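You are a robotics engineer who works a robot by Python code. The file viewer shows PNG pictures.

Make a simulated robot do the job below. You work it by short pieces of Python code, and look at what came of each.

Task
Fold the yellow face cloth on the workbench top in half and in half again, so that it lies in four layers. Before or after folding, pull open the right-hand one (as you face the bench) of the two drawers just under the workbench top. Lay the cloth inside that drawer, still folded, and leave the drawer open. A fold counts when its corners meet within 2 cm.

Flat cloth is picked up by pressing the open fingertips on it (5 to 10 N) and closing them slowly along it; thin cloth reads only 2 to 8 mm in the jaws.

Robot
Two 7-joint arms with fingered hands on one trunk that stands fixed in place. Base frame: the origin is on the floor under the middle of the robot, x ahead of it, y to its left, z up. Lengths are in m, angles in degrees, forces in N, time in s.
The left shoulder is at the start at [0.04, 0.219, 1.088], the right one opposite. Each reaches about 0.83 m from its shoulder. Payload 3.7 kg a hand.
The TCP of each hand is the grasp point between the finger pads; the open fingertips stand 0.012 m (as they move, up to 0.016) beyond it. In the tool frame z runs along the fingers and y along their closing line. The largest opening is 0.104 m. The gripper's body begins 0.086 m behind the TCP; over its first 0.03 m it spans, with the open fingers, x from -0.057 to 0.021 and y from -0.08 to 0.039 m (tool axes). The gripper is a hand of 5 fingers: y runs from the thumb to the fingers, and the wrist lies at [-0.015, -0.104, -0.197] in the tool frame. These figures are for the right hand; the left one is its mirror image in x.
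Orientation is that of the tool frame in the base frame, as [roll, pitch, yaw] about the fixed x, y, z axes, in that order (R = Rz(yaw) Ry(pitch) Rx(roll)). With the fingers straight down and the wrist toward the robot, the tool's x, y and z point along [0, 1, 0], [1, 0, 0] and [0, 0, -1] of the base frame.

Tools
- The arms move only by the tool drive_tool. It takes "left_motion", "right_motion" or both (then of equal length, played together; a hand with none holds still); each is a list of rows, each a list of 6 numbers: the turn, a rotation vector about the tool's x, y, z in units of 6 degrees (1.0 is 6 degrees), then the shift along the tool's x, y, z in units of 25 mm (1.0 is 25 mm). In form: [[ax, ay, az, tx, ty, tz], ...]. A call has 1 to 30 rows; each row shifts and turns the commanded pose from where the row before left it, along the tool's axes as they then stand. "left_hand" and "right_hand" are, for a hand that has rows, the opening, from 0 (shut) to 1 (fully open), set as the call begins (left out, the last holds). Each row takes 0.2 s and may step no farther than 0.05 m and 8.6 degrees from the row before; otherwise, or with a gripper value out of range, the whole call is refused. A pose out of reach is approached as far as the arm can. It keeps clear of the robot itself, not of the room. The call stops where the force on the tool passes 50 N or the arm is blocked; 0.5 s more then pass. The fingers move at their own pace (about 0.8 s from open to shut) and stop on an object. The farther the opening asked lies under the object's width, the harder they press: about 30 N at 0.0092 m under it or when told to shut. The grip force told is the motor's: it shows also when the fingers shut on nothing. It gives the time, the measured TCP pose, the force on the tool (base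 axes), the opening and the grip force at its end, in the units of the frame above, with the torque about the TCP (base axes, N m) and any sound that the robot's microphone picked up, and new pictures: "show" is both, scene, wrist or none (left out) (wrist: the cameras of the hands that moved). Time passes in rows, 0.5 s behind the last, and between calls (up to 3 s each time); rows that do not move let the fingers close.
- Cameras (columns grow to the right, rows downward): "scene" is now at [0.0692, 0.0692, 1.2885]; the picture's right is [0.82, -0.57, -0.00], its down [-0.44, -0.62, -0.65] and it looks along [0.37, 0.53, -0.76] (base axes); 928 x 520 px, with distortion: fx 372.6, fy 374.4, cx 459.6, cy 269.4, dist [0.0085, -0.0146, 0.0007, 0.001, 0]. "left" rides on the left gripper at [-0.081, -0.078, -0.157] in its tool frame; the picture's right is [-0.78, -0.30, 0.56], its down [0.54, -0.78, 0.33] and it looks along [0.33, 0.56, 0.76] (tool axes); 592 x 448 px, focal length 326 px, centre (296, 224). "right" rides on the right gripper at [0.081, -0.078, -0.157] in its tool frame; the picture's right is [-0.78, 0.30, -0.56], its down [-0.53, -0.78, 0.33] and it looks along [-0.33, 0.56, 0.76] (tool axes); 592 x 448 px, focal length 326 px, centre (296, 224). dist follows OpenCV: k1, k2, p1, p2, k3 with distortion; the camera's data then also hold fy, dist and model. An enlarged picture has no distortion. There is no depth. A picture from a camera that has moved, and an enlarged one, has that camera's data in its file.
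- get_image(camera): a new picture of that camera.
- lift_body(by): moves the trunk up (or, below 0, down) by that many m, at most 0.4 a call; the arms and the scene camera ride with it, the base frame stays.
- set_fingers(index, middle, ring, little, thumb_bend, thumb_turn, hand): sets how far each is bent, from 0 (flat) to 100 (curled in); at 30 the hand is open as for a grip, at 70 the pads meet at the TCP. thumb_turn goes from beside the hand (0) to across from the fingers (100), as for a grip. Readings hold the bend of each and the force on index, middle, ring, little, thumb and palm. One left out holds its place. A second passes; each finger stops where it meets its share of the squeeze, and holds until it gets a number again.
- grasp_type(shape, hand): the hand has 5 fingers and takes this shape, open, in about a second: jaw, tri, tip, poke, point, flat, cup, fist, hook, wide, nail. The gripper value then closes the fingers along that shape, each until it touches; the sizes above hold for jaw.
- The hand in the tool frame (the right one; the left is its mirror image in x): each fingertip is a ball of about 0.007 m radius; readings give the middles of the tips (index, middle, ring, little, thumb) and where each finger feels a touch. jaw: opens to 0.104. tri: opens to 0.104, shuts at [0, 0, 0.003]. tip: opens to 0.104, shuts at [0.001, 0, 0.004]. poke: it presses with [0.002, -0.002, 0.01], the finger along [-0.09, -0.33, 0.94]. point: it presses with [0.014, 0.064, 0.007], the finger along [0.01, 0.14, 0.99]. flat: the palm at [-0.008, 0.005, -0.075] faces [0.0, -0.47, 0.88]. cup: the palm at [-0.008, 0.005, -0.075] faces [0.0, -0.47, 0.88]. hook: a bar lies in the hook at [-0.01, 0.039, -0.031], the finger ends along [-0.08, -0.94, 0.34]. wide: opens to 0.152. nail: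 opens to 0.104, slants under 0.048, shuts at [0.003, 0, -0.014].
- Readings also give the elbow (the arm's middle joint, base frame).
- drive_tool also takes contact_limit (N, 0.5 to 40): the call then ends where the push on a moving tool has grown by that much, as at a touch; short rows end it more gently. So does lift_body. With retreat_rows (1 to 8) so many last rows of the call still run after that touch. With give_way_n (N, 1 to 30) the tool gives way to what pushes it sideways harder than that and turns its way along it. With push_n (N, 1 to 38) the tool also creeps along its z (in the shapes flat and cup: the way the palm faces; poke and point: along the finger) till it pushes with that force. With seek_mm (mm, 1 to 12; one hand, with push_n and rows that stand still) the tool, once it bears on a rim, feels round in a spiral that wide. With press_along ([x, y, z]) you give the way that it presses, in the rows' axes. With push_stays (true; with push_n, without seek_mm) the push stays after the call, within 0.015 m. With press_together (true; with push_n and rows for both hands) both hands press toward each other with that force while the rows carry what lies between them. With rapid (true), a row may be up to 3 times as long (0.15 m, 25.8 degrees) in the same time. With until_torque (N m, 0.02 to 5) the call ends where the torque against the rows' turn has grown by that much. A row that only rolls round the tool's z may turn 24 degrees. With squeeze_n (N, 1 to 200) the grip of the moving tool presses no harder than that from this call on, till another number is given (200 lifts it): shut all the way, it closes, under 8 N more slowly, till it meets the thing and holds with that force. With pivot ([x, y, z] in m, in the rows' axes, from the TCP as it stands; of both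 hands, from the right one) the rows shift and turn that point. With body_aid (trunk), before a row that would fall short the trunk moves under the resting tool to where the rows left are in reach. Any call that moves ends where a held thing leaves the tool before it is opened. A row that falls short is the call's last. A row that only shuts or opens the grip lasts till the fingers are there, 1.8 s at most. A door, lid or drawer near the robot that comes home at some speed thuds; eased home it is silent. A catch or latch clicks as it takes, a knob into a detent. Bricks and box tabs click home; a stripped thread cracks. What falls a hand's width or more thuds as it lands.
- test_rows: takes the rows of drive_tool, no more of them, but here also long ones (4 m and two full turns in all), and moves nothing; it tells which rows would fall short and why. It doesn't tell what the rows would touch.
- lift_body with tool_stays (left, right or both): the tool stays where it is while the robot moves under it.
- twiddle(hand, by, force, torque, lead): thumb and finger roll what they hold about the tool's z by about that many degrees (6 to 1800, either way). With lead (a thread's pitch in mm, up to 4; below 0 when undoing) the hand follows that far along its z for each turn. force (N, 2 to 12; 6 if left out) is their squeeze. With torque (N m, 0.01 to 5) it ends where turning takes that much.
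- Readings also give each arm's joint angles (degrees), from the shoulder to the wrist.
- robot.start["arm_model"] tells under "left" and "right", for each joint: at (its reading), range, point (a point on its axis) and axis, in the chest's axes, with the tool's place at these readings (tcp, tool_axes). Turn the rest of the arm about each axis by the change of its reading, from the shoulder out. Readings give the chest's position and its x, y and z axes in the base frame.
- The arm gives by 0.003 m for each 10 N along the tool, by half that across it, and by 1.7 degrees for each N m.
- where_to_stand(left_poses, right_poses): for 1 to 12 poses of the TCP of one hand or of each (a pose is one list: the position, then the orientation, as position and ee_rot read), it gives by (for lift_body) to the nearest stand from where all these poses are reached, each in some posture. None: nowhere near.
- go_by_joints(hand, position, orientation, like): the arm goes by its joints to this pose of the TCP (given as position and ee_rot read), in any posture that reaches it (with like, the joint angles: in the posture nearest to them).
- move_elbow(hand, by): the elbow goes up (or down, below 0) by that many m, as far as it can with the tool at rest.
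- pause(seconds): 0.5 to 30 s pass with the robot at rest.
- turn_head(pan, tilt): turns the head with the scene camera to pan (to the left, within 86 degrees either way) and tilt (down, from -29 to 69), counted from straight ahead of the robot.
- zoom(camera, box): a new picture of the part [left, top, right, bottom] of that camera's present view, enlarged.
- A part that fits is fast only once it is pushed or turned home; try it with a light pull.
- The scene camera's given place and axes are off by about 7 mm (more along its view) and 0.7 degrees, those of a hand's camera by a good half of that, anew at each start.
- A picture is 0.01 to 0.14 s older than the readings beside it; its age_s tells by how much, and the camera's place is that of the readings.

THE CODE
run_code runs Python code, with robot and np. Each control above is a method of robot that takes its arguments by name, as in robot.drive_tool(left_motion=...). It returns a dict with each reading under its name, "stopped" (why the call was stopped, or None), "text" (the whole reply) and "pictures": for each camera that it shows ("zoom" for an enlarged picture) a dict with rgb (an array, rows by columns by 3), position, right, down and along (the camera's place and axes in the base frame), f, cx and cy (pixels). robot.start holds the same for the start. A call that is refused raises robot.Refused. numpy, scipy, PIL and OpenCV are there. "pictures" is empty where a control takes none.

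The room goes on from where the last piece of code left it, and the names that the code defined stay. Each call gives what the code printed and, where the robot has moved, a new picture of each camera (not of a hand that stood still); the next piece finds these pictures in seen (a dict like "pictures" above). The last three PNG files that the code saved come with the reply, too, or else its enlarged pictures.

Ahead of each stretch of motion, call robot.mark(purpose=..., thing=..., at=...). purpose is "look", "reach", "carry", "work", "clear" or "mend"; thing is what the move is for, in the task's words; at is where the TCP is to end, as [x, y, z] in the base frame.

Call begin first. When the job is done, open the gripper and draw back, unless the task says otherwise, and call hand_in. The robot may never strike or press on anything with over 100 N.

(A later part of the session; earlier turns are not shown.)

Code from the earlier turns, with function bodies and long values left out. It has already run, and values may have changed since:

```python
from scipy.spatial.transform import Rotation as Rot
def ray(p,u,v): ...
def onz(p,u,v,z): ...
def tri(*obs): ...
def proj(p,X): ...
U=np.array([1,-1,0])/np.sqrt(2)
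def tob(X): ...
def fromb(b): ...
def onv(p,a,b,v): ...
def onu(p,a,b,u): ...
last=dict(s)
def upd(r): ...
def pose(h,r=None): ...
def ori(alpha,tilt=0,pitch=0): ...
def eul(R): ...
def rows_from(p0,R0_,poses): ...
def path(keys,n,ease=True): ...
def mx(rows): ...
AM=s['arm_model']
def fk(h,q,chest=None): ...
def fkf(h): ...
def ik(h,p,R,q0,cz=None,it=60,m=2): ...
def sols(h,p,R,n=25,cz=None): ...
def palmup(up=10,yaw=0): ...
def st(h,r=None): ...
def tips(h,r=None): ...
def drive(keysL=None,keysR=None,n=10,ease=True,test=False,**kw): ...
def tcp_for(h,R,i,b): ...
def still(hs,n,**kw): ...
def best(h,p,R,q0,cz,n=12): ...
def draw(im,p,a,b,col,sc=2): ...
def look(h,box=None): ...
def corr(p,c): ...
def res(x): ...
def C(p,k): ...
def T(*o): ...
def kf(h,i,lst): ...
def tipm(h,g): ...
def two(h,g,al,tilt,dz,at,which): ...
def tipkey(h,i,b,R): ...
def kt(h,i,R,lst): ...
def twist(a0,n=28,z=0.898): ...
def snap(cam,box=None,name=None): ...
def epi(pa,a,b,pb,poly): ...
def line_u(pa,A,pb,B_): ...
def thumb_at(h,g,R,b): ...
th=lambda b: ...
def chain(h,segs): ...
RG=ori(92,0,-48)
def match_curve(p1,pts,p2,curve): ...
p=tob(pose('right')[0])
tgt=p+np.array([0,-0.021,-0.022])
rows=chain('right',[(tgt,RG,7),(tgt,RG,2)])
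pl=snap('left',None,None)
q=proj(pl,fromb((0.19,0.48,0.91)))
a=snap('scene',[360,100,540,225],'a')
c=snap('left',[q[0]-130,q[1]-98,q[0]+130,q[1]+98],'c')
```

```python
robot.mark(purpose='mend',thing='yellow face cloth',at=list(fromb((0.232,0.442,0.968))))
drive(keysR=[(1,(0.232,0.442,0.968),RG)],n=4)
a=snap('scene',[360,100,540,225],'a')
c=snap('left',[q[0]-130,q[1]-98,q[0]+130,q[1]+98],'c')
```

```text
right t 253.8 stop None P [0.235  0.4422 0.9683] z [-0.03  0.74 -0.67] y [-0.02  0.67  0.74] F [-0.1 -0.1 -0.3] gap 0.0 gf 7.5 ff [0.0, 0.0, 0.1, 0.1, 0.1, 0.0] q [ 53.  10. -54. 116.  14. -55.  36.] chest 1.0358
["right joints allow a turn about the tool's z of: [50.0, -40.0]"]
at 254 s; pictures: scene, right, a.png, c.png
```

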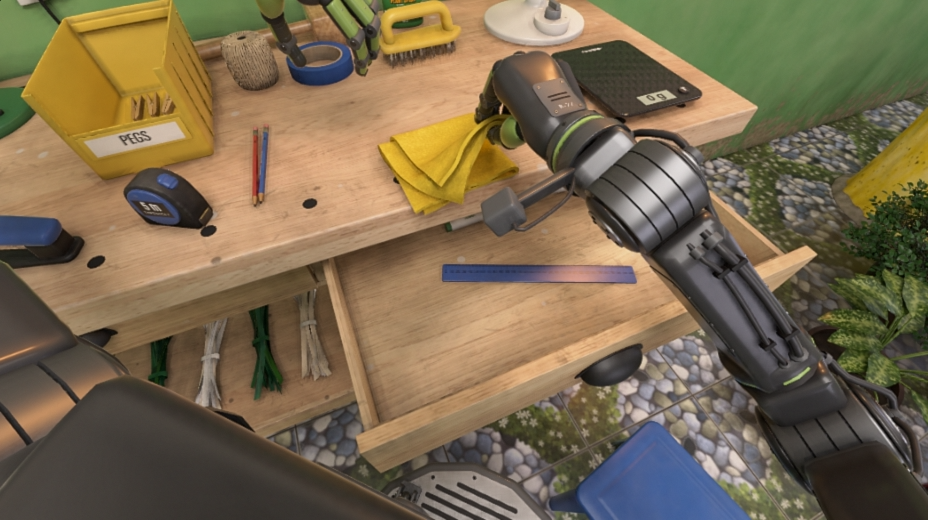

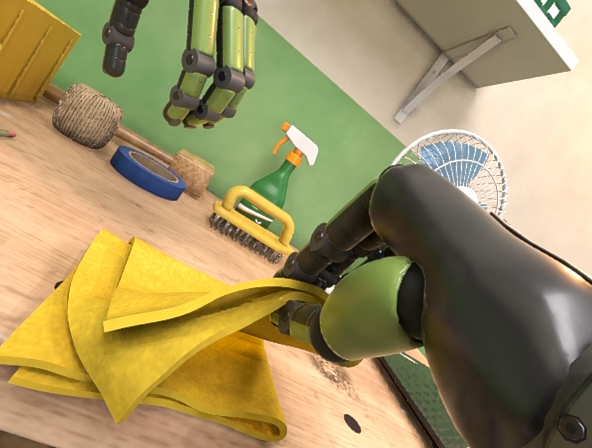

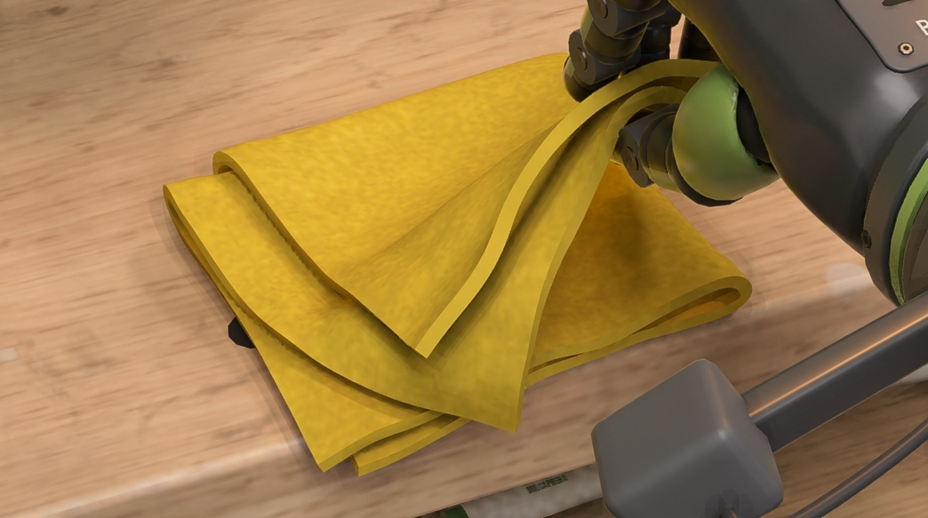

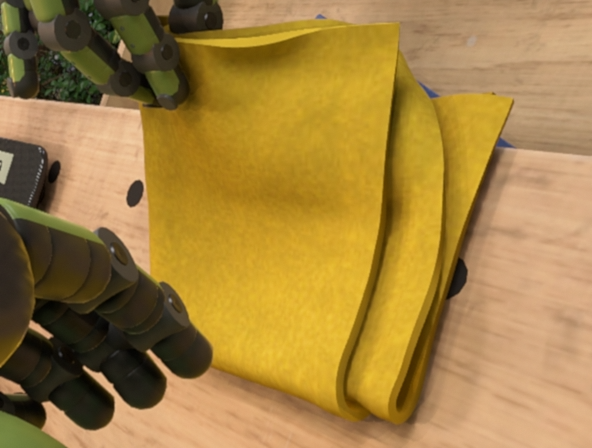

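```python
robot.mark(purpose='work',thing='yellow face cloth',at=list(fromb((0.228,0.440,0.917))))
drive(keysR=[(0.5,(0.226,0.438,0.94),RG),(1,(0.226,0.439,0.917),RG)],n=8)
a=snap('scene',[360,100,540,225],'a')
c=snap('left',[q[0]-130,q[1]-98,q[0]+130,q[1]+98],'c')
b=snap('right',[20,160,400,448],'b')
```

```text
right t 256.2 stop None P [0.2227 0.4395 0.9169] z [-0.03  0.75 -0.67] y [-0.03  0.66  0.75] F [ 0.1 -1.1  0.3] gap 0.0 gf 7.2 ff [0.0, 0.0, 0.0, 0.0, 0.1, 0.1] q [ 45.  11. -56. 116.   8. -48.  36.] chest 1.0358
["right joints allow a turn about the tool's z of: [40.0, -140.0]"]
at 256 s; pictures: scene, right, a.png, c.png, b.png
```

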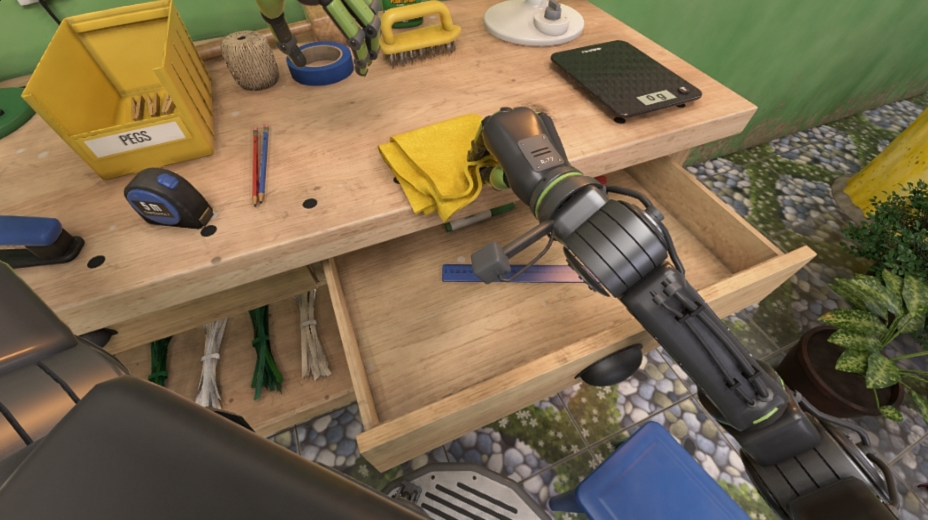

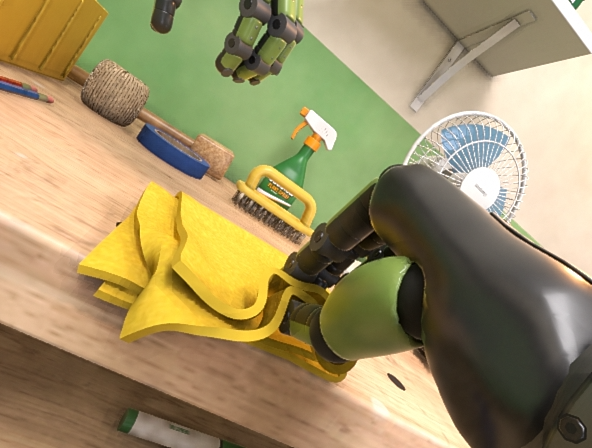

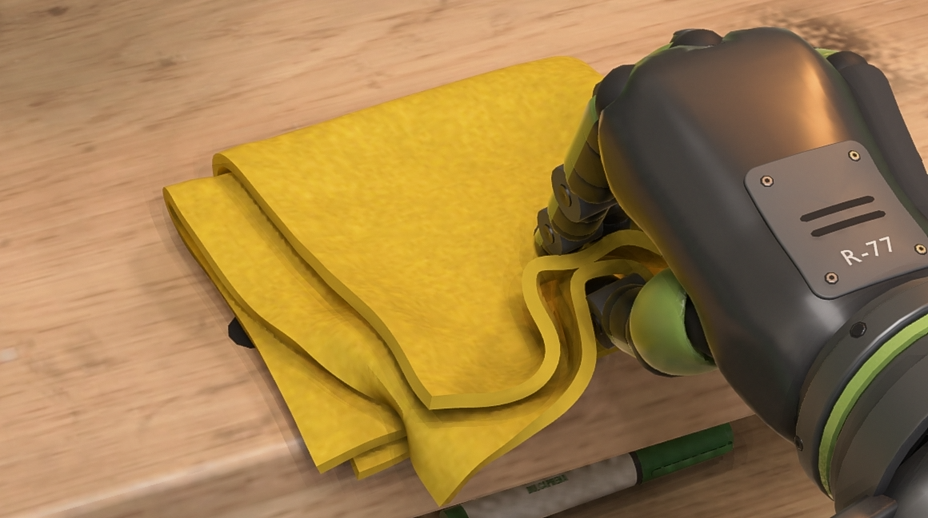

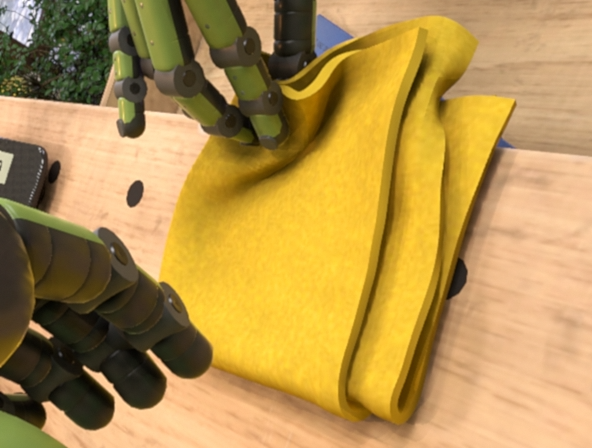

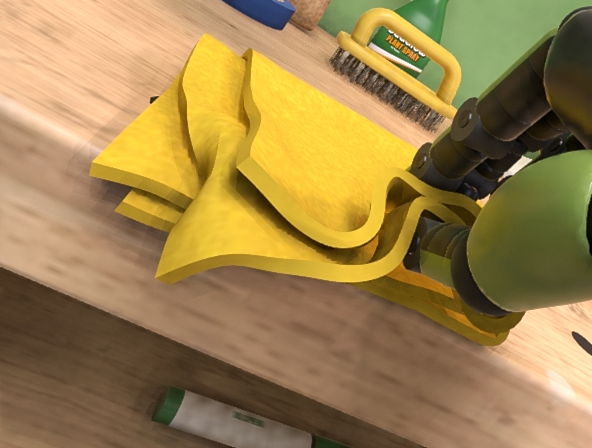

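```python
print('Tb',T((a,444,503),(b,159,278)),'Bb',T((a,431,402),(b,243,164),(c,423,30)))
print('Ta',T((a,319,468),(b,90,172)),'Ba',T((a,358,476),(b,116,210)))
print(robot.start['arm_model']['left'] if 0 else [j['range'] for j in robot.start['arm_model']['left']['joints']] if 'joints' in robot.start['arm_model']['left'] else robot.start['arm_model']['left'].keys())
print(tob(np.array(last['left_elbow'])))
```

```text
Tb (array([0.1566, 0.3867, 0.8802]), [0.0008, 0.0008]) Bb (array([0.1581, 0.397 , 0.9106]), [0.0006, 0.0012, 0.0007])
Ta (array([0.1275, 0.4147, 0.8798]), [0.0008, 0.0008]) Ba (array([0.1385, 0.4117, 0.875 ]), [0.0007, 0.0007])
dict_keys(['at', 'range', 'point', 'axis', 'slides', 'tcp', 'tool_axes'])
[-0.2682  0.4481  1.1366]
at 256 s; pictures: none, as the robot has not moved
```

```python
print(AM['left']['range'])
qL=np.array(last['left_joints'] if 'left_joints' in last else last['left joints'],float);print(qL)
for al in (0,20,40,60):
  for pit in (-20,-35,-48):
    for tl in (0,):
        R=ori(al,tl,pit)
        ss=sols('left',fromb((0.165,0.405,0.895)),R,n=14)
        out=[]
        for e,m,qq,P in ss[:1]:
            out.append((round(e,4),round(m),qq.round(),tob(P[3]).round(2),tob(P[5]).round(2)))
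        qq,e,P=ik('left',fromb((0.165,0.405,0.895)),R,qL,it=150)
        print(al,pit,tl,out,'| near',round(e,4),qq.round(),tob(P[3]).round(2))
```

```text
[[-66.0, 170.0], [-23.0, 147.0], [-147.0, 147.0], [2.0, 144.0], [-164.0, 164.0], [-115.0, 115.0], [-172.0, 172.0]]
Traceback (most recent call last):
  File "code125", line 3, in <module>
    qL=np.array(last['left_joints'] if 'left_joints' in last else last['left joints'],float);print(qL)
                                                                  ~~~~^^^^^^^^^^^^^^^
KeyError: 'left joints'
at 256 s; pictures: none, as the robot has not moved
```

```python
print([k for k in last])
qL=np.array([-36,112,51,92,135,-72,-67.])
for al in (0,20,40,60):
  for pit in (-20,-35,-48):
    for tl in (0,):
        R=ori(al,tl,pit)
        ss=sols('left',fromb((0.165,0.405,0.895)),R,n=14)
        out=[]
        for e,m,qq,P in ss[:1]:
            out.append((round(e,4),round(m),qq.round(),tob(P[3]).round(2),tob(P[5]).round(2)))
        qq,e,P=ik('left',fromb((0.165,0.405,0.895)),R,qL,it=150)
        print(al,pit,tl,out,'| near',round(e,4),qq.round(),tob(P[3]).round(2))
```

```text
['stopped', 'text', 't', 'left_position', 'left_ee_rot', 'left_ft_force', 'left_torque', 'left_finger_gap', 'left_grasp_force', 'left_shape', 'left_bend', 'left_finger forces', 'left_fingertips', 'left_joint angles', 'left_elbow', 'right_position', 'right_ee_rot', 'right_ft_force', 'right_torque', 'right_finger_gap', 'right_grasp_force', 'right_shape', 'right_bend', 'right_finger forces', 'right_fingertips', 'right_joint angles', 'right_elbow', 'trunk travel left (down, up)', 'chest position', 'chest axes', 'head pan, tilt', 'pictures', 'arm_model', "right joints allow a turn about the tool's z of", 'left_mean force', 'right_mean force', 'right_touch',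 'stopped in row 10 (right hand)', 'stopped in row 6 (right hand)', "left joints allow a turn about the tool's z of", 'left hand out of reach, approached as far as the arm can', 'left_touch', 'stopped in row 7 (left hand)', 'stopped in row 4 (left hand)']
0 -20 0 [(np.float64(0.0), 8, array([ 24.,  50.,  -5., 136.,  71., -74.,   5.]), array([-0.23,  0.43,  0.86]), array([-0.  ,  0.42,  1.04]))] | near 0.0001 [-36. 107.  32. 136.  73. -21.  27.] [-0.28  0.45  1.11]
0 -35 0 [(np.float64(0.0001), 6, array([  46.,   87.,  -55.,  138., -120.,   15., -157.]), array([-0.33,  0.43,  1.02]), array([-0.03,  0.42,  1.  ]))] | near 0.0002 [-54.  94.  42. 138.  48. -11.  37.] [-0.32  0.43  1.05]
0 -48 0 [(np.float64(0.0), 7, array([-30., 118.,  -5., 137.,  99.,  40., -14.]), array([-0.26,  0.45,  1.16]), array([-0.05,  0.42,  0.95]))] | near 0.0002 [-40.  93.  17. 137.  99.  13. -24.] [-0.33  0.43  1.04]
20 -20 0 [(np.float64(0.0113), 2, array([  26.,   31.,   -3.,  142., -133.,   98., -163.]), array([-0.14,  0.39,  0.8 ]), array([0.01, 0.38, 1.05]))] | near 0.0114 [-39. 114.  36. 142.  42. -38.  75.] [-0.26  0.46  1.13]
20 -35 0 [(np.float64(0.0293), 2, array([-28., 132.,   0., 142., -37., -39., 149.]), array([-0.21,  0.43,  1.22]), array([-0.02,  0.39,  1.  ]))] | near 0.0294 [-39. 106.  23. 142.  -2. -29.  99.] [-0.29  0.45  1.1 ]
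20 -48 0 [(np.float64(0.0273), 2, array([  -7.,   16.,   15.,  142., -124.,   54.,  161.]), array([-0.2 ,  0.24,  0.73]), array([-0.04,  0.38,  0.93]))] | near 0.0273 [-12.  60.  -3. 142.  13. -23.  45.] [-0.33  0.37  0.88]
40 -20 0 [(np.float64(0.0285), 2, array([ 87.,  60., -81., 142.,  45., -83.,  78.]), array([-0.19,  0.49,  1.03]), array([0.06, 0.33, 1.06]))] | near 0.0285 [-38. 134.  39. 142.  44. -57. 105.] [-0.17  0.45  1.21]
40 -35 0 [(np.float64(0.0605), 2, array([  30.,   35.,  -24.,  142., -162.,   92., -141.]), array([-0.15,  0.41,  0.82]), array([0.05, 0.34, 1.02]))] | near 0.0605 [-40. 140.  28. 142.  17. -59. 126.] [-0.14  0.44  1.22]
40 -48 0 [(np.float64(0.0583), 2, array([ -5.,  40., -27., 142., -38., -47.,  64.]), array([-0.27,  0.32,  0.79]), array([0.01, 0.3 , 0.88]))] | near 0.0583 [ -2.  44. -31. 142. -40. -50.  68.] [-0.27  0.34  0.8 ]
60 -20 0 [(np.float64(0.0176), 2, array([  23.,  -21.,  -16.,  142.,  -43., -110.,   -5.]), array([0.05, 0.19, 0.77]), array([0.09, 0.27, 1.05]))] | near 0.0176 [-52. 145.  56. 142.  54. -89. 124.] [-0.09  0.46  1.19]
60 -35 0 [(np.float64(0.0358), 2, array([ 12.,  -9., -31., 142., -50., -94.,  14.]), array([-0.03,  0.2 ,  0.74]), array([0.1 , 0.24, 1.  ]))] | near 0.0428 [ -64.  145.   60.  142.   38. -103.  124.] [-0.07  0.48  1.15]
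60 -48 0 [(np.float64(0.0325), 2, array([  9.,  14., -45., 142., -60., -87.,  43.]), array([-0.13,  0.27,  0.73]), array([0.08, 0.22, 0.93]))] | near 0.0778 [ -64.  145.   58.  142.   31. -113.  125.] [-0.07  0.48  1.15]
at 256 s; pictures: none, as the robot has not moved
```

```python
print(tips('right'))
pA=thumb_at('right',0.35,RG,(0.226,0.432,0.908))
pB=thumb_at('right',0.35,RG,(0.258,0.433,0.912))
robot.mark(purpose='mend',thing='yellow face cloth',at=list(fromb(pB)))
rows=chain('right',[(pA,RG,3),(pB,RG,5)])
r=upd(robot.drive_tool(right_motion=rows,right_hand=0.35));st('right');print(tips('right'))
a=snap('scene',[360,100,540,225],'a')
c=snap('left',[q[0]-130,q[1]-98,q[0]+130,q[1]+98],'c')
b=snap('right',[20,160,400,448],'b')
```

```text
[[0.2168 0.4438 0.916 ]
 [0.2338 0.4448 0.9163]
 [0.2493 0.4409 0.9172]
 [0.2652 0.4603 0.9571]
 [0.223  0.4325 0.9035]]
right t 258.7 stop None P [0.2575 0.4473 0.9347] z [-0.03  0.74 -0.67] y [-0.02  0.67  0.74] F [ 0.1 -0.3  1. ] gap 0.035 gf 0.0 ff [0.1, 0.1, 0.0, 0.1, 0.0, 0.1] q [ 50.  14. -55. 113.  15. -46.  36.] chest 1.0345
[[0.2505 0.4675 0.9518]
 [0.2681 0.4677 0.9502]
 [0.2844 0.4653 0.9542]
 [0.3006 0.4588 0.9632]
 [0.2586 0.4318 0.9135]]
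at 259 s; pictures: scene, right, a.png, c.png, b.png
```

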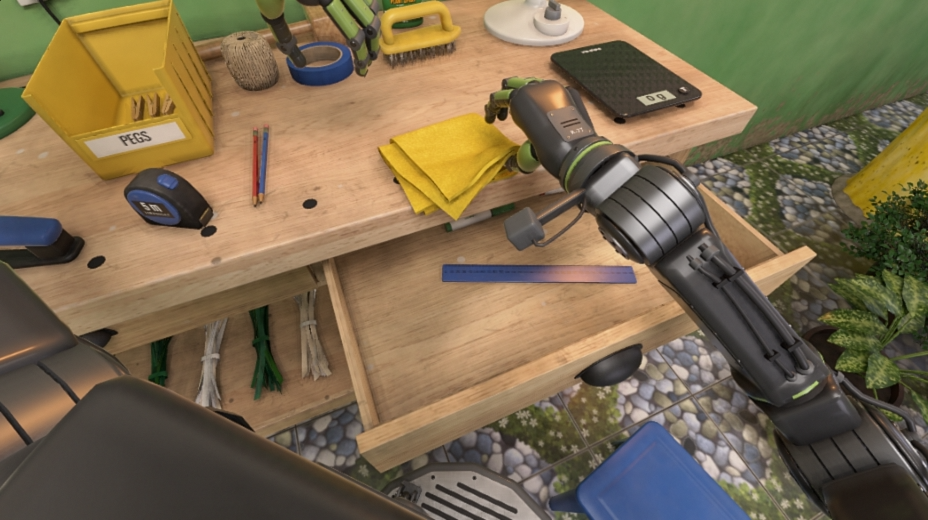

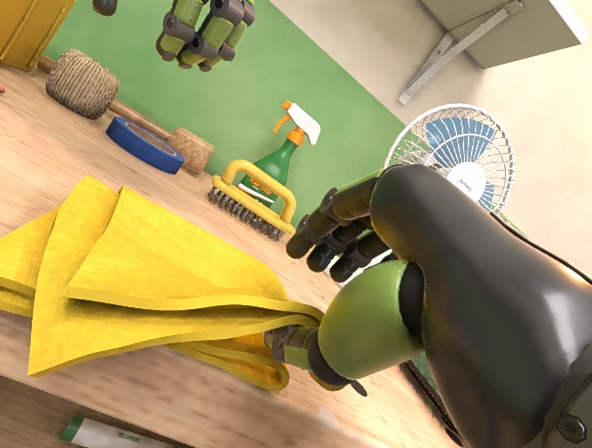

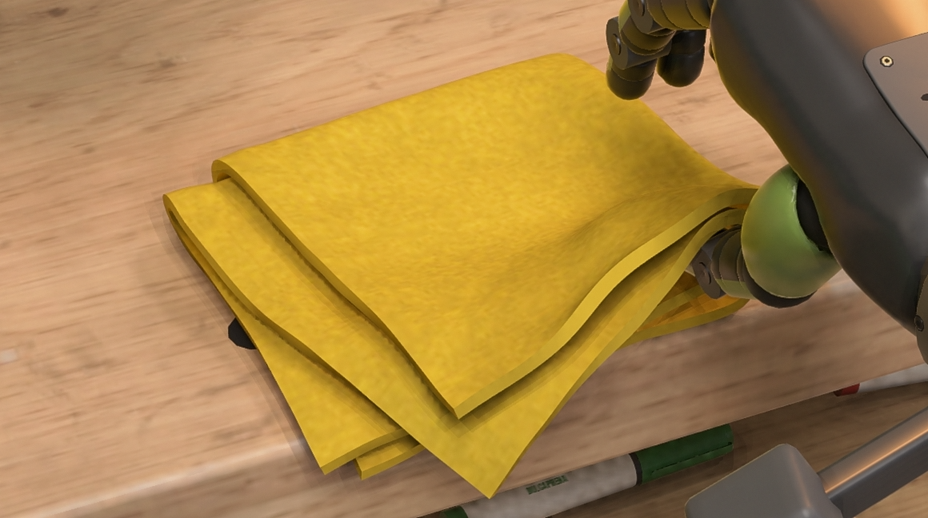

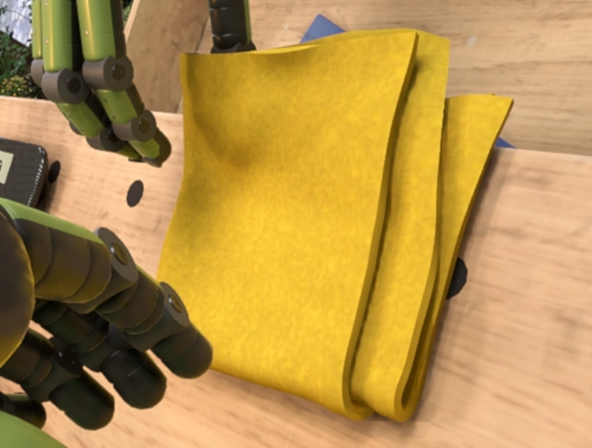

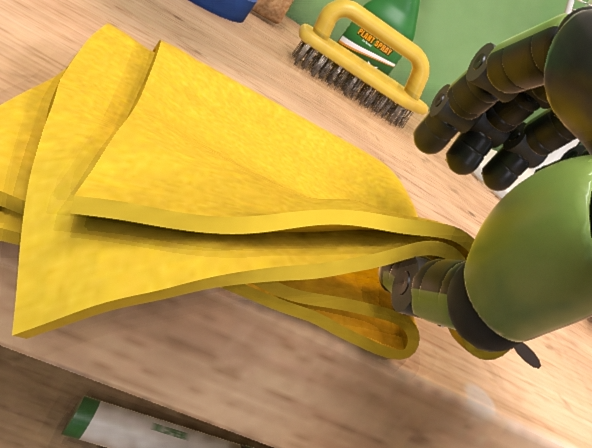

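```python
p=tob(pose('right')[0])
tgt=p+np.array([0,-0.009,-0.011])
rows=chain('right',[(tgt,RG,4),(tgt,RG,3)])
r=upd(robot.drive_tool(right_motion=rows,right_hand=0,squeeze_n=7.5));st('right');print(tips('right'))
a=snap('scene',[380,130,540,240],'a')
c=snap('left',[q[0]-130,q[1]-98,q[0]+130,q[1]+98],'c')
b=snap('right',[0,180,354,448],'b')
```

```text
right t 261.1 stop None P [0.2578 0.4378 0.9219] z [-0.02  0.74 -0.67] y [-0.03  0.67  0.74] F [-0.6  0.9  0. ] gap 0.0004 gf 7.6 ff [0.1, 0.1, 0.0, 0.0, 0.1, 0.0] q [ 48.  15. -55. 114.  13. -46.  36.] chest 1.0345
[[0.2506 0.4437 0.9206]
 [0.2682 0.4446 0.9217]
 [0.2855 0.4395 0.9225]
 [0.301  0.432  0.9315]
 [0.2578 0.4332 0.911 ]]
at 261 s; pictures: scene, right, a.png, c.png, b.png
```

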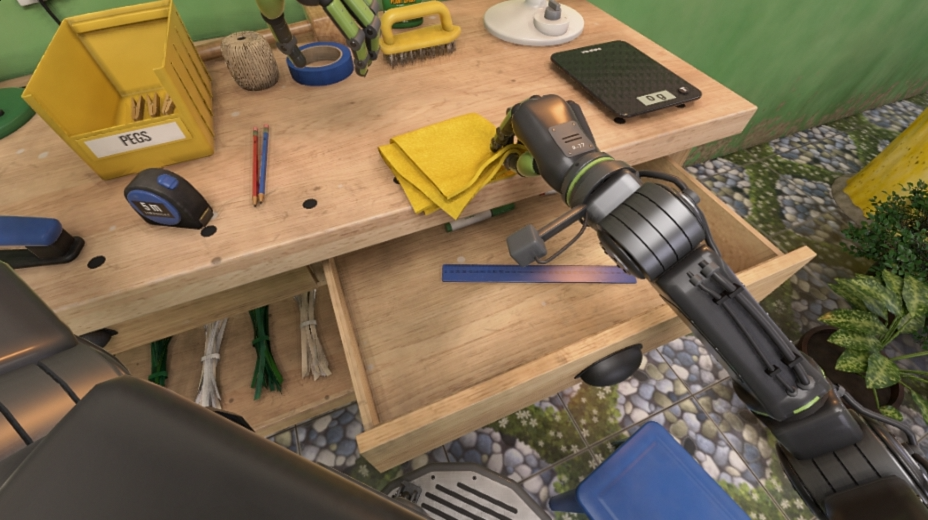

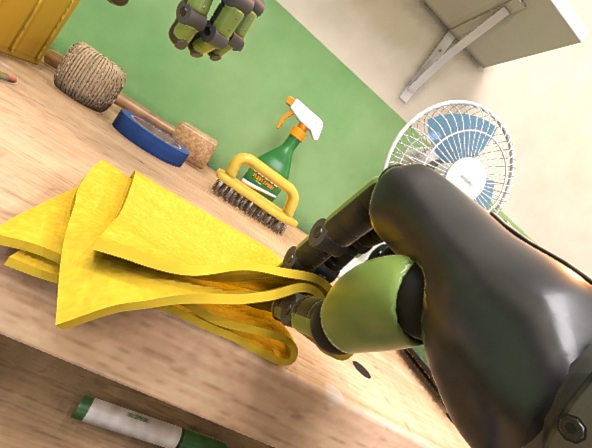

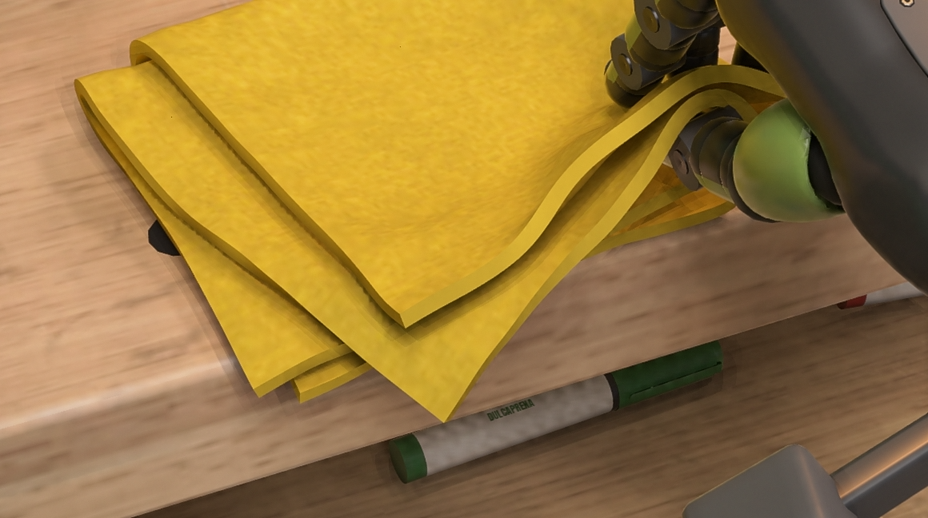

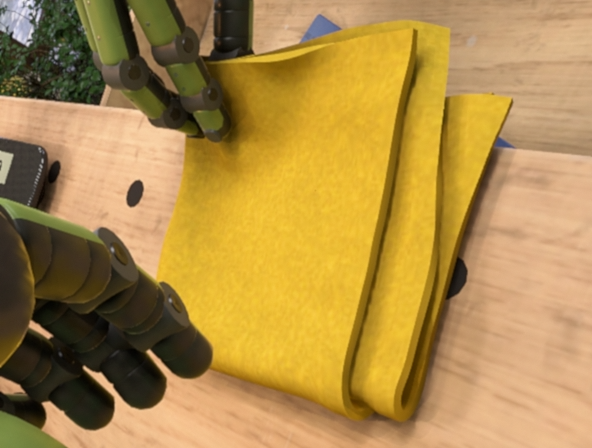

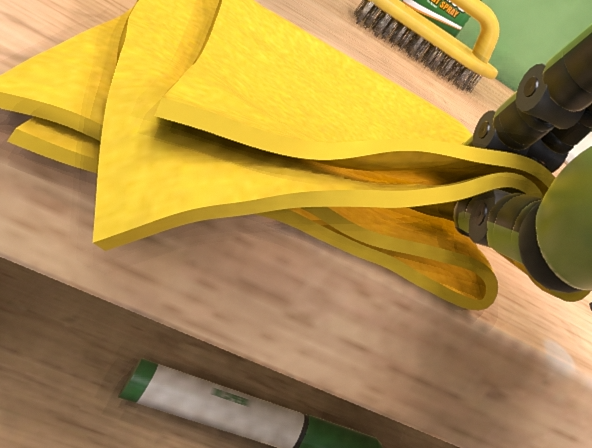

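```python
print('Tb',T((a,446,419),(b,97,244)),'Bb',T((a,404,320),(b,162,109),(c,415,30)))
print('Ta',T((a,257,393),(b,-6,95)),'Ba',T((a,301,400),(b,10,138)))
print('Tb end edge')
match_curve(a,[(490,358),(530,312),(590,252),(640,192),(690,112)],b,[(100,248),(160,229),(220,216),(290,209),(380,206),(440,204),(480,195),(505,186),(530,190)])
print('Tb left edge')
match_curve(a,[(400,385),(355,350),(300,305)],b,[(94,242),(97,180),(103,110),(115,55),(130,10)])
print('Bb end edge')
match_curve(a,[(470,290),(530,245),(580,178),(650,118),(720,80)],b,[(160,118),(220,137),(300,158),(360,160),(430,152),(500,163),(545,180)])
```

```text
Tb (array([0.1704, 0.3838, 0.8827]), [0.0003, 0.0003]) Bb (array([0.1646, 0.3959, 0.9087]), [0.0004, 0.0004, 0.0002])
Ta (array([0.1298, 0.4146, 0.8813]), [0.0011, 0.0011]) Ba (array([0.1396, 0.4093, 0.8781]), [0.0001, 0.0001])
Tb end edge
(490, 358) [0.1851 0.3896 0.894 ] 0.0001
(530, 312) [0.198  0.3938 0.9016] 0.0
(590, 252) [0.2169 0.3994 0.9106] 0.0001
(640, 192) [0.2354 0.4088 0.9171] 0.0
(690, 112) [0.2551 0.4214 0.9274] 0.0
Tb left edge
(400, 385) [0.1616 0.3931 0.8902] 0.0
(355, 350) [0.1543 0.4059 0.8937] 0.0
(300, 305) [0.1461 0.4242 0.8966] 0.0
Bb end edge
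(470, 290) [0.1839 0.3999 0.9088] 0.0001
(530, 245) [0.2024 0.4044 0.9139] 0.0
(580, 178) [0.2206 0.4145 0.9218] 0.0
(650, 118) [0.2422 0.4195 0.9305] 0.0
(720, 80) [0.2629 0.422  0.9345] 0.0003
at 261 s; pictures: none, as the robot has not moved
```

```python
t1=snap('scene',[0,140,240,290],'t1')
pl=snap('left',None,'l')
```

```text
at 261 s; pictures: t1.png, l.png
```

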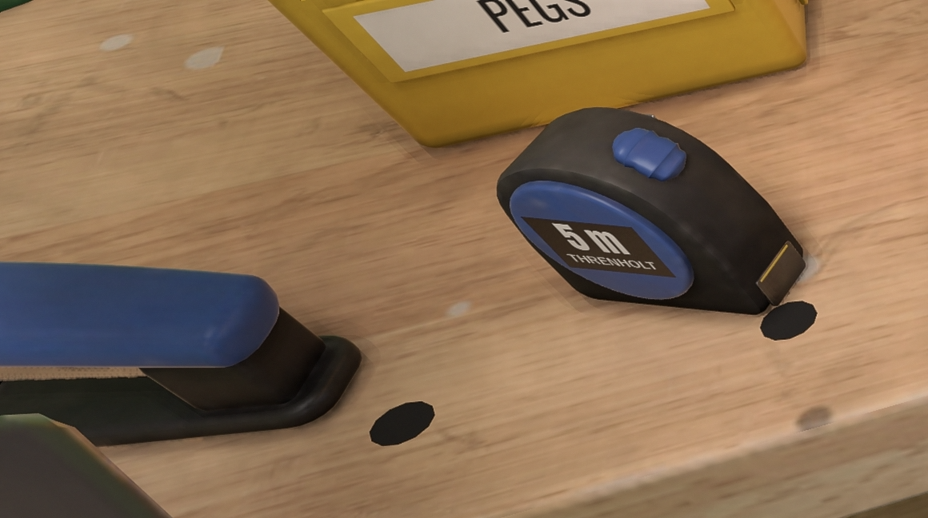

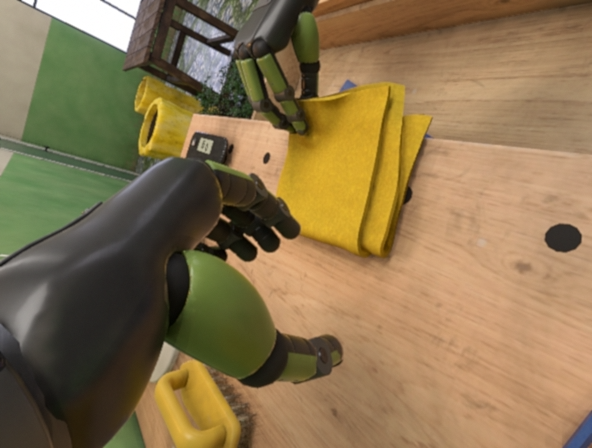

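```python
for nm,x,y,z in [('tape base front',765,313,.88),('tape base r',804,265,.88),('tape base rear',590,297,.88),('tape top',580,140,.945),('tape top',580,140,.955),('stapler base',300,425,.88),('stapler top',240,300,.93),('bin base',425,146,.88),('bin base',805,65,.88)]:
    print(nm,tob(onz(t1,x,y,z)).round(3))
RL=ori(0,0,-46)
pre=thumb_at('left',0.65,RL,(0.118,0.394,0.886))
g1=thumb_at('left',0.65,RL,(0.168,0.399,0.873))
print(pre,g1)
qq=qL.copy()
pL,QL=pose('left')
kL=[(0.55,(0.10,0.44,0.99),ori(-8,3,-30)),(1,pre,RL)]
for p_,R_ in path([(0,pL,QL)]+[(t,fromb(b_),R) for t,b_,R in kL],8,True)+[(fromb(g1),RL)]:
    qq,e,P=ik('left',p_,R_,qq);print(tob(p_).round(3),round(e,4),qq.round(),tob(P[3]).round(3),tob(P[5]).round(3))
drive(keysL=kL,n=14,test=True)
```

```text
tape base front [-0.117  0.49   0.88 ]
tape base r [-0.104  0.51   0.88 ]
tape base rear [-0.175  0.523  0.88 ]
tape top [-0.139  0.516  0.945]
tape top [-0.132  0.5    0.955]
stapler base [-0.261  0.495  0.88 ]
stapler top [-0.24   0.498  0.93 ]
bin base [-0.241  0.639  0.88 ]
bin base [-0.1    0.636  0.88 ]
[0.1449 0.394  0.9173] [0.1949 0.399  0.9043]
[0.086 0.537 1.01 ] 0.0 [-33. 107.  51.  98. 135. -69. -61.] [-0.289  0.445  1.121] [-0.035  0.571  1.196]
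[0.085 0.505 1.008] 0.0001 [-30. 100.  50. 107. 132. -64. -51.] [-0.313  0.436  1.092] [-0.055  0.544  1.178]
[0.086 0.473 1.002] 0.0001 [-28.  92.  50. 117. 128. -58. -40.] [-0.335  0.424  1.053] [-0.074  0.513  1.153]
[0.095 0.446 0.993] 0.0002 [-28.  84.  50. 126. 122. -49. -29.] [-0.349  0.411  1.015] [-0.085  0.483  1.12 ]
[0.111 0.429 0.98 ] 0.0002 [-31.  80.  47. 132. 115. -39. -23.] [-0.356  0.402  0.996] [-0.083  0.46   1.087]
[0.125 0.414 0.958] 0.0 [-35.  78.  43. 137. 106. -28. -19.] [-0.362  0.393  0.985] [-0.078  0.439  1.047]
[0.137 0.402 0.935] 0.0001 [-39.  78.  37. 141.  95. -16. -14.] [-0.364  0.39   0.984] [-0.074  0.421  1.008]
[0.145 0.394 0.917] 0.0001 [-36.  78.  26. 142.  75.  -8.   1.] [-0.362  0.391  0.978] [-0.07   0.409  0.979]
[0.195 0.399 0.904] 0.0 [  9.  69. -17. 137.  55. -17.  16.] [-0.31   0.419  0.923] [-0.019  0.414  0.966]
every row is in reach
left fingertips at the last pose, as now bent (base frame): [[0.398, 0.15, 0.941], [0.41, 0.162, 0.941], [0.42, 0.176, 0.945], [0.426, 0.192, 0.954], [0.362, 0.191, 0.886]]
at 261 s; pictures: scene
```

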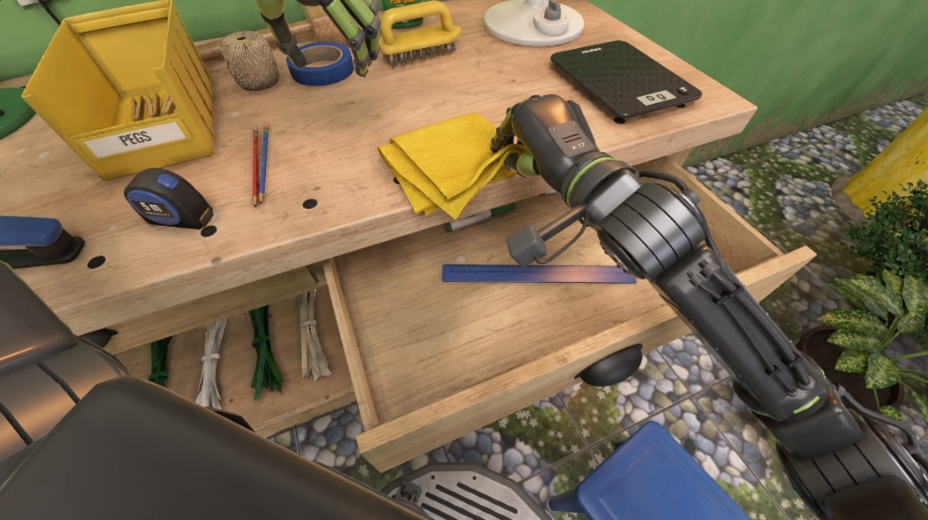

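```python
robot.mark(purpose='mend',thing='yellow face cloth',at=list(fromb(g1)))
drive(keysL=[(0.6,(0.105,0.46,0.995),ori(-12,4,-24)),(1,(0.132,0.41,0.96),ori(0,0,-38))],n=11,left_hand=0.65)
print(tob(np.array(last['left_elbow'])),tips('left'));st('right')
```

```text
left t 264.4 stop None P [0.1327 0.4112 0.9597] z [ 0.61  0.   -0.79] y [0.79 0.   0.61] F [ 0.6 -0.9 -0.4] gap 0.0672 gf 0.1 ff [0.0, 0.0, 0.0, 0.1, 0.0, 0.0] q [-35.  80.  43. 140.  92. -26.  -2.] chest 1.0357
["left joints allow a turn about the tool's z of: [0.0, 0.0]"]
[-0.3563  0.3955  0.994 ] [[0.1659 0.4049 0.9816]
 [0.1675 0.4218 0.9817]
 [0.1652 0.4389 0.9846]
 [0.1592 0.4536 0.9953]
 [0.1017 0.411  0.9317]]
right t 264.4 stop None P [0.2575 0.4376 0.9222] z [-0.02  0.74 -0.67] y [-0.03  0.67  0.74] F [0.6 0.2 0.2] gap 0.0004 gf 7.1 ff [0.1, 0.0, 0.1, 0.1, 0.1, 0.0] q [ 48.  15. -55. 114.  13. -46.  36.] chest 1.0357
at 264 s; pictures: scene, left
```

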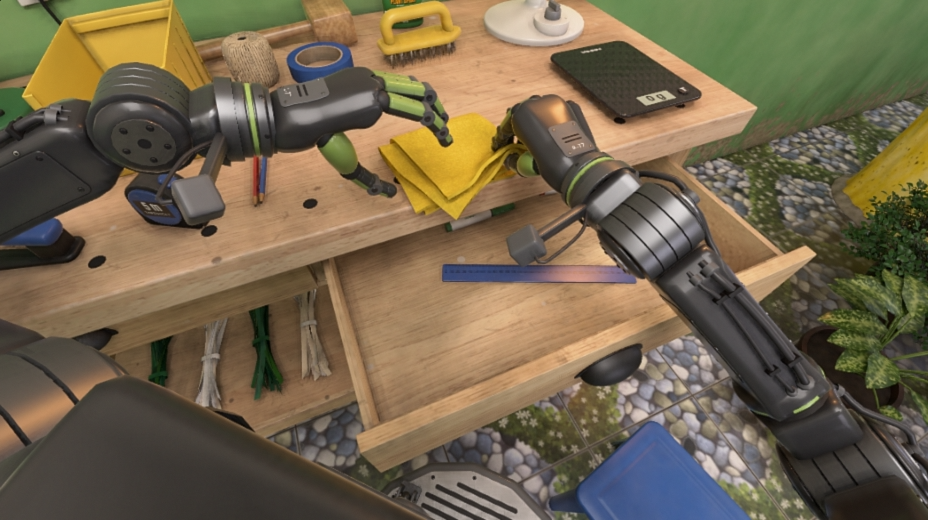

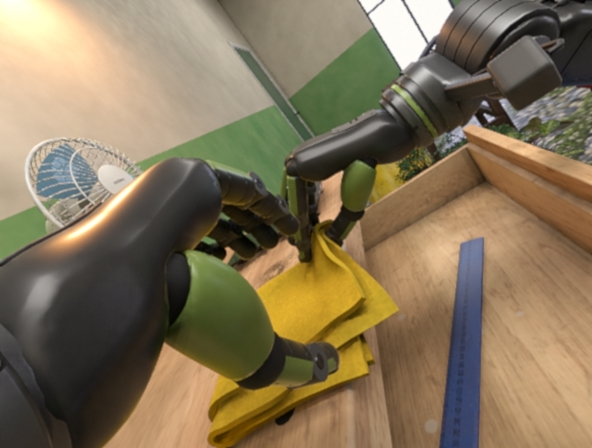

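```python
upd(robot.move_elbow(hand='left',by=0.07));st('left');print(tob(np.array(last['left_elbow'])))
RL=ori(0,0,-44)
pre=thumb_at('left',0.65,RL,(0.135,0.394,0.880))
drive(keysL=[(0.5,(0.148,0.397,0.935),ori(0,0,-41)),(1,pre,RL)],n=7,contact_limit=6)
print(tob(np.array(last['left_elbow'])),tips('left'))
a=snap('scene',[360,130,540,240],'a')
```

```text
left t 265.6 stop None P [0.1328 0.411  0.9597] z [ 0.61  0.   -0.79] y [0.79 0.   0.61] F [-0.1  0.4 -1. ] gap 0.0672 gf 0.0 ff [0.1, 0.1, 0.0, 0.0, 0.1, 0.0] q [-59.  83.  65. 140.  94. -21.  -2.] chest 1.0369
[-0.3586  0.3963  1.0211]
left t 268.9 stop None P [0.1628 0.3926 0.9097] z [ 0.69 -0.   -0.72] y [0.72 0.   0.69] F [0.6 0.8 0.5] gap 0.0672 gf 0.0 ff [0.0, 0.0, 0.1, 0.0, 0.0, 0.0] q [-41.  90.  29. 141.   7.  -7.  75.] chest 1.0262
["left joints allow a turn about the tool's z of: [230.0, 0.0]"]
[-0.3384  0.4198  1.0184] [[0.1934 0.3863 0.935 ]
 [0.195  0.4032 0.9353]
 [0.1924 0.4203 0.9379]
 [0.1854 0.435  0.9478]
 [0.1349 0.3924 0.8786]]
at 269 s; pictures: scene, left, a.png
```

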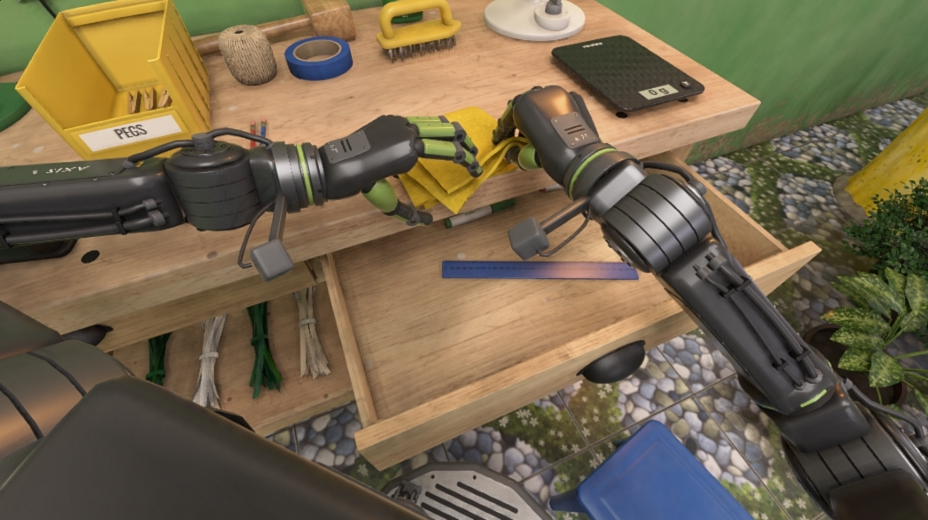

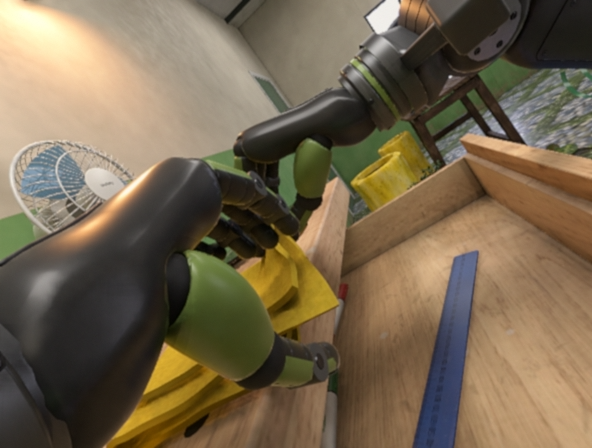

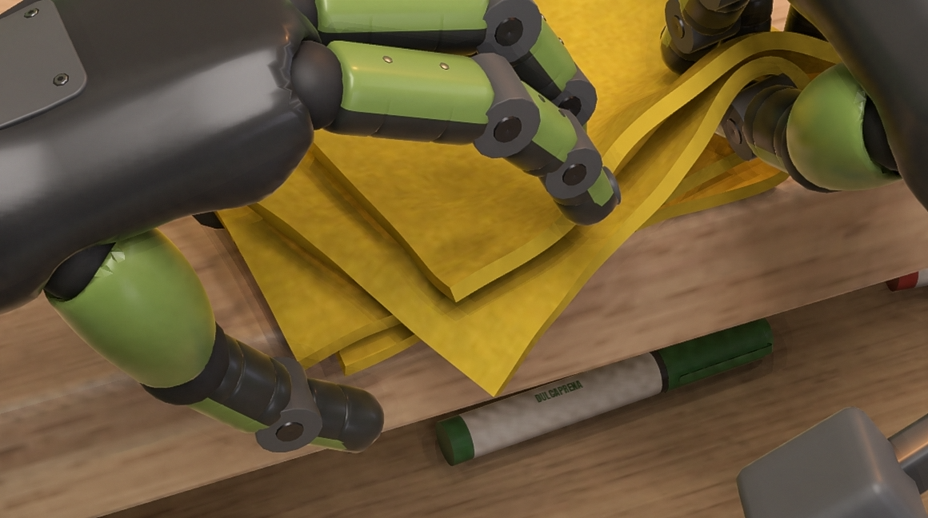

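```python
RL=ori(0,0,-48)
g1=thumb_at('left',0.65,RL,(0.172,0.399,0.874))
g2=thumb_at('left',0.65,RL,(0.170,0.4045,0.890))
g3=thumb_at('left',0.65,RL,(0.168,0.411,0.900))
rows=chain('left',[(g1,RL,5),(g2,RL,3),(g3,RL,2)])
r=upd(robot.drive_tool(left_motion=rows,contact_limit=4));st('left');print(tob(np.array(last['left_elbow'])),tips('left'))
a=snap('scene',[380,120,540,230],'a')
c=snap('left',[200,200,420,420],'c')
b=snap('right',[0,180,354,448],'b')
```

```text
left t 272.1 stop None P [0.1946 0.4108 0.9314] z [ 0.74 -0.   -0.67] y [ 0.67 -0.    0.74] F [ 0.6 -0.2 -0.3] gap 0.0672 gf 0.2 ff [0.0, 0.0, 0.1, 0.1, 0.1, 0.1] q [-45. 100.  33. 136. -52. -12. 139.] chest 1.0243
[-0.3084  0.443   1.0578] [[0.2233 0.4044 0.9588]
 [0.225  0.4213 0.9592]
 [0.2222 0.4384 0.9617]
 [0.2146 0.4531 0.9711]
 [0.169  0.4108 0.8984]]
at 272 s; pictures: scene, left, a.png, c.png, b.png
```

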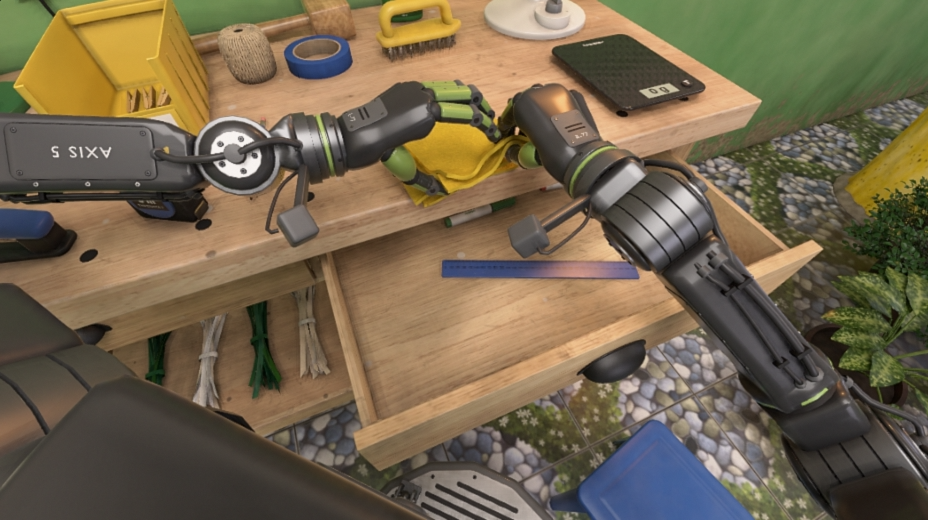

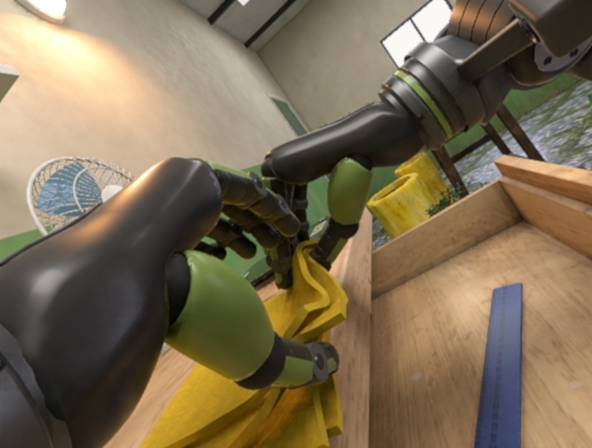

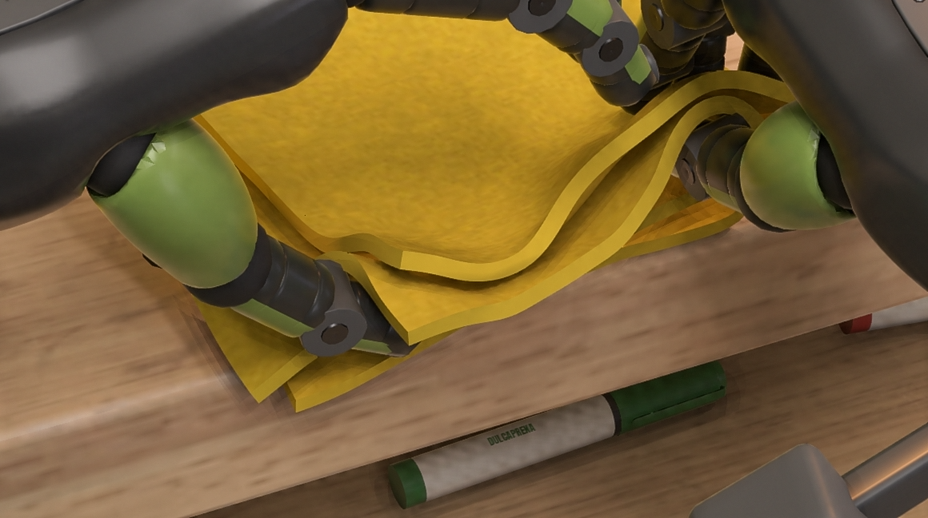

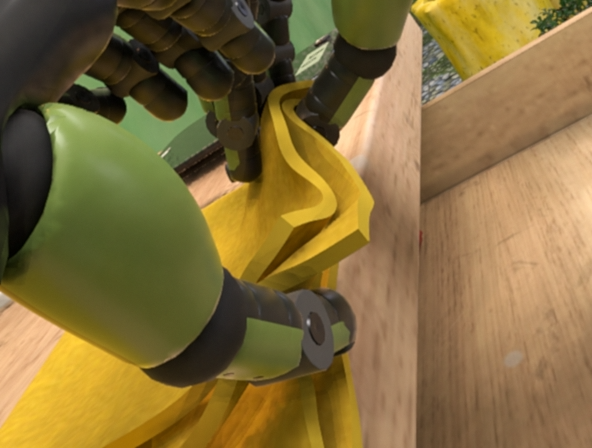

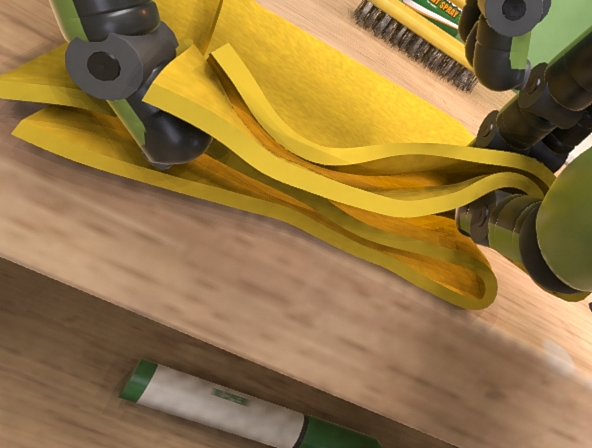

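```python
print('Tb',T((a,409,338),(b,147,96),(c,361,237)),'Bb',T((a,402,260),(b,218,50),(c,286,221)))
print('Ta',T((a,259,398),(b,-5,88)),'Ba',T((a,296,405),(b,14,130)))
print(tips('left')[4],tob(pose('left')[0]))
print('thumb tip px',proj(a,fromb(tips('left')[4])),proj(b,fromb(tips('left')[4])),proj(c,fromb(tips('left')[4])))
```

```text
Tb (array([0.1626, 0.3857, 0.916 ]), [0.0006, 0.0015, 0.0014]) Bb (array([0.167 , 0.4007, 0.9263]), [0.0005, 0.0017, 0.0015])
Ta (array([0.1308, 0.412 , 0.8856]), [0.0003, 0.0003]) Ba (array([0.1395, 0.41  , 0.8805]), [0.0005, 0.0005])
[0.169  0.4108 0.8984] [0.1946 0.4108 0.9314]
thumb tip px [398.9845 322.3028] [180.8739 131.5397] [325.4147 326.4569]
at 272 s; pictures: none, as the robot has not moved
```

```python
def rollu(R,d): return Rot.from_rotvec(U*np.radians(-d)).as_matrix()@R
RL2=rollu(RL,28)
g4=thumb_at('left',0.65,RL2,(0.166,0.413,0.908))
g5=thumb_at('left',0.0,RL2,(0.168,0.414,0.913))
print(g4,g5)
rows=chain('left',[(g4,RL2,5)])
r=upd(robot.drive_tool(left_motion=rows));st('left');print(tob(np.array(last['left_elbow'])),tips('left'))
a=snap('scene',[380,110,540,220],'a')
b=snap('right',[0,140,354,408],'b')
```

```text
[0.1918 0.4281 0.9364] [0.1711 0.4177 0.92  ]
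left t 273.4 stop None P [0.194  0.4197 0.9357] z [ 0.74 -0.18 -0.65] y [0.67 0.22 0.71] F [ 0.3  0.1 -0.6] gap 0.0672 gf 0.2 ff [0.0, 0.0, 0.1, 0.0, 0.1, 0.0] q [-62.  97.  52. 132. -72.  -5. 174.] chest 1.0243
[-0.3094  0.4413  1.037 ] [[0.223  0.4216 0.9636]
 [0.2244 0.4379 0.9592]
 [0.2215 0.455  0.9568]
 [0.2138 0.4717 0.9617]
 [0.1682 0.4101 0.9042]]
at 273 s; pictures: scene, left, a.png, b.png
```

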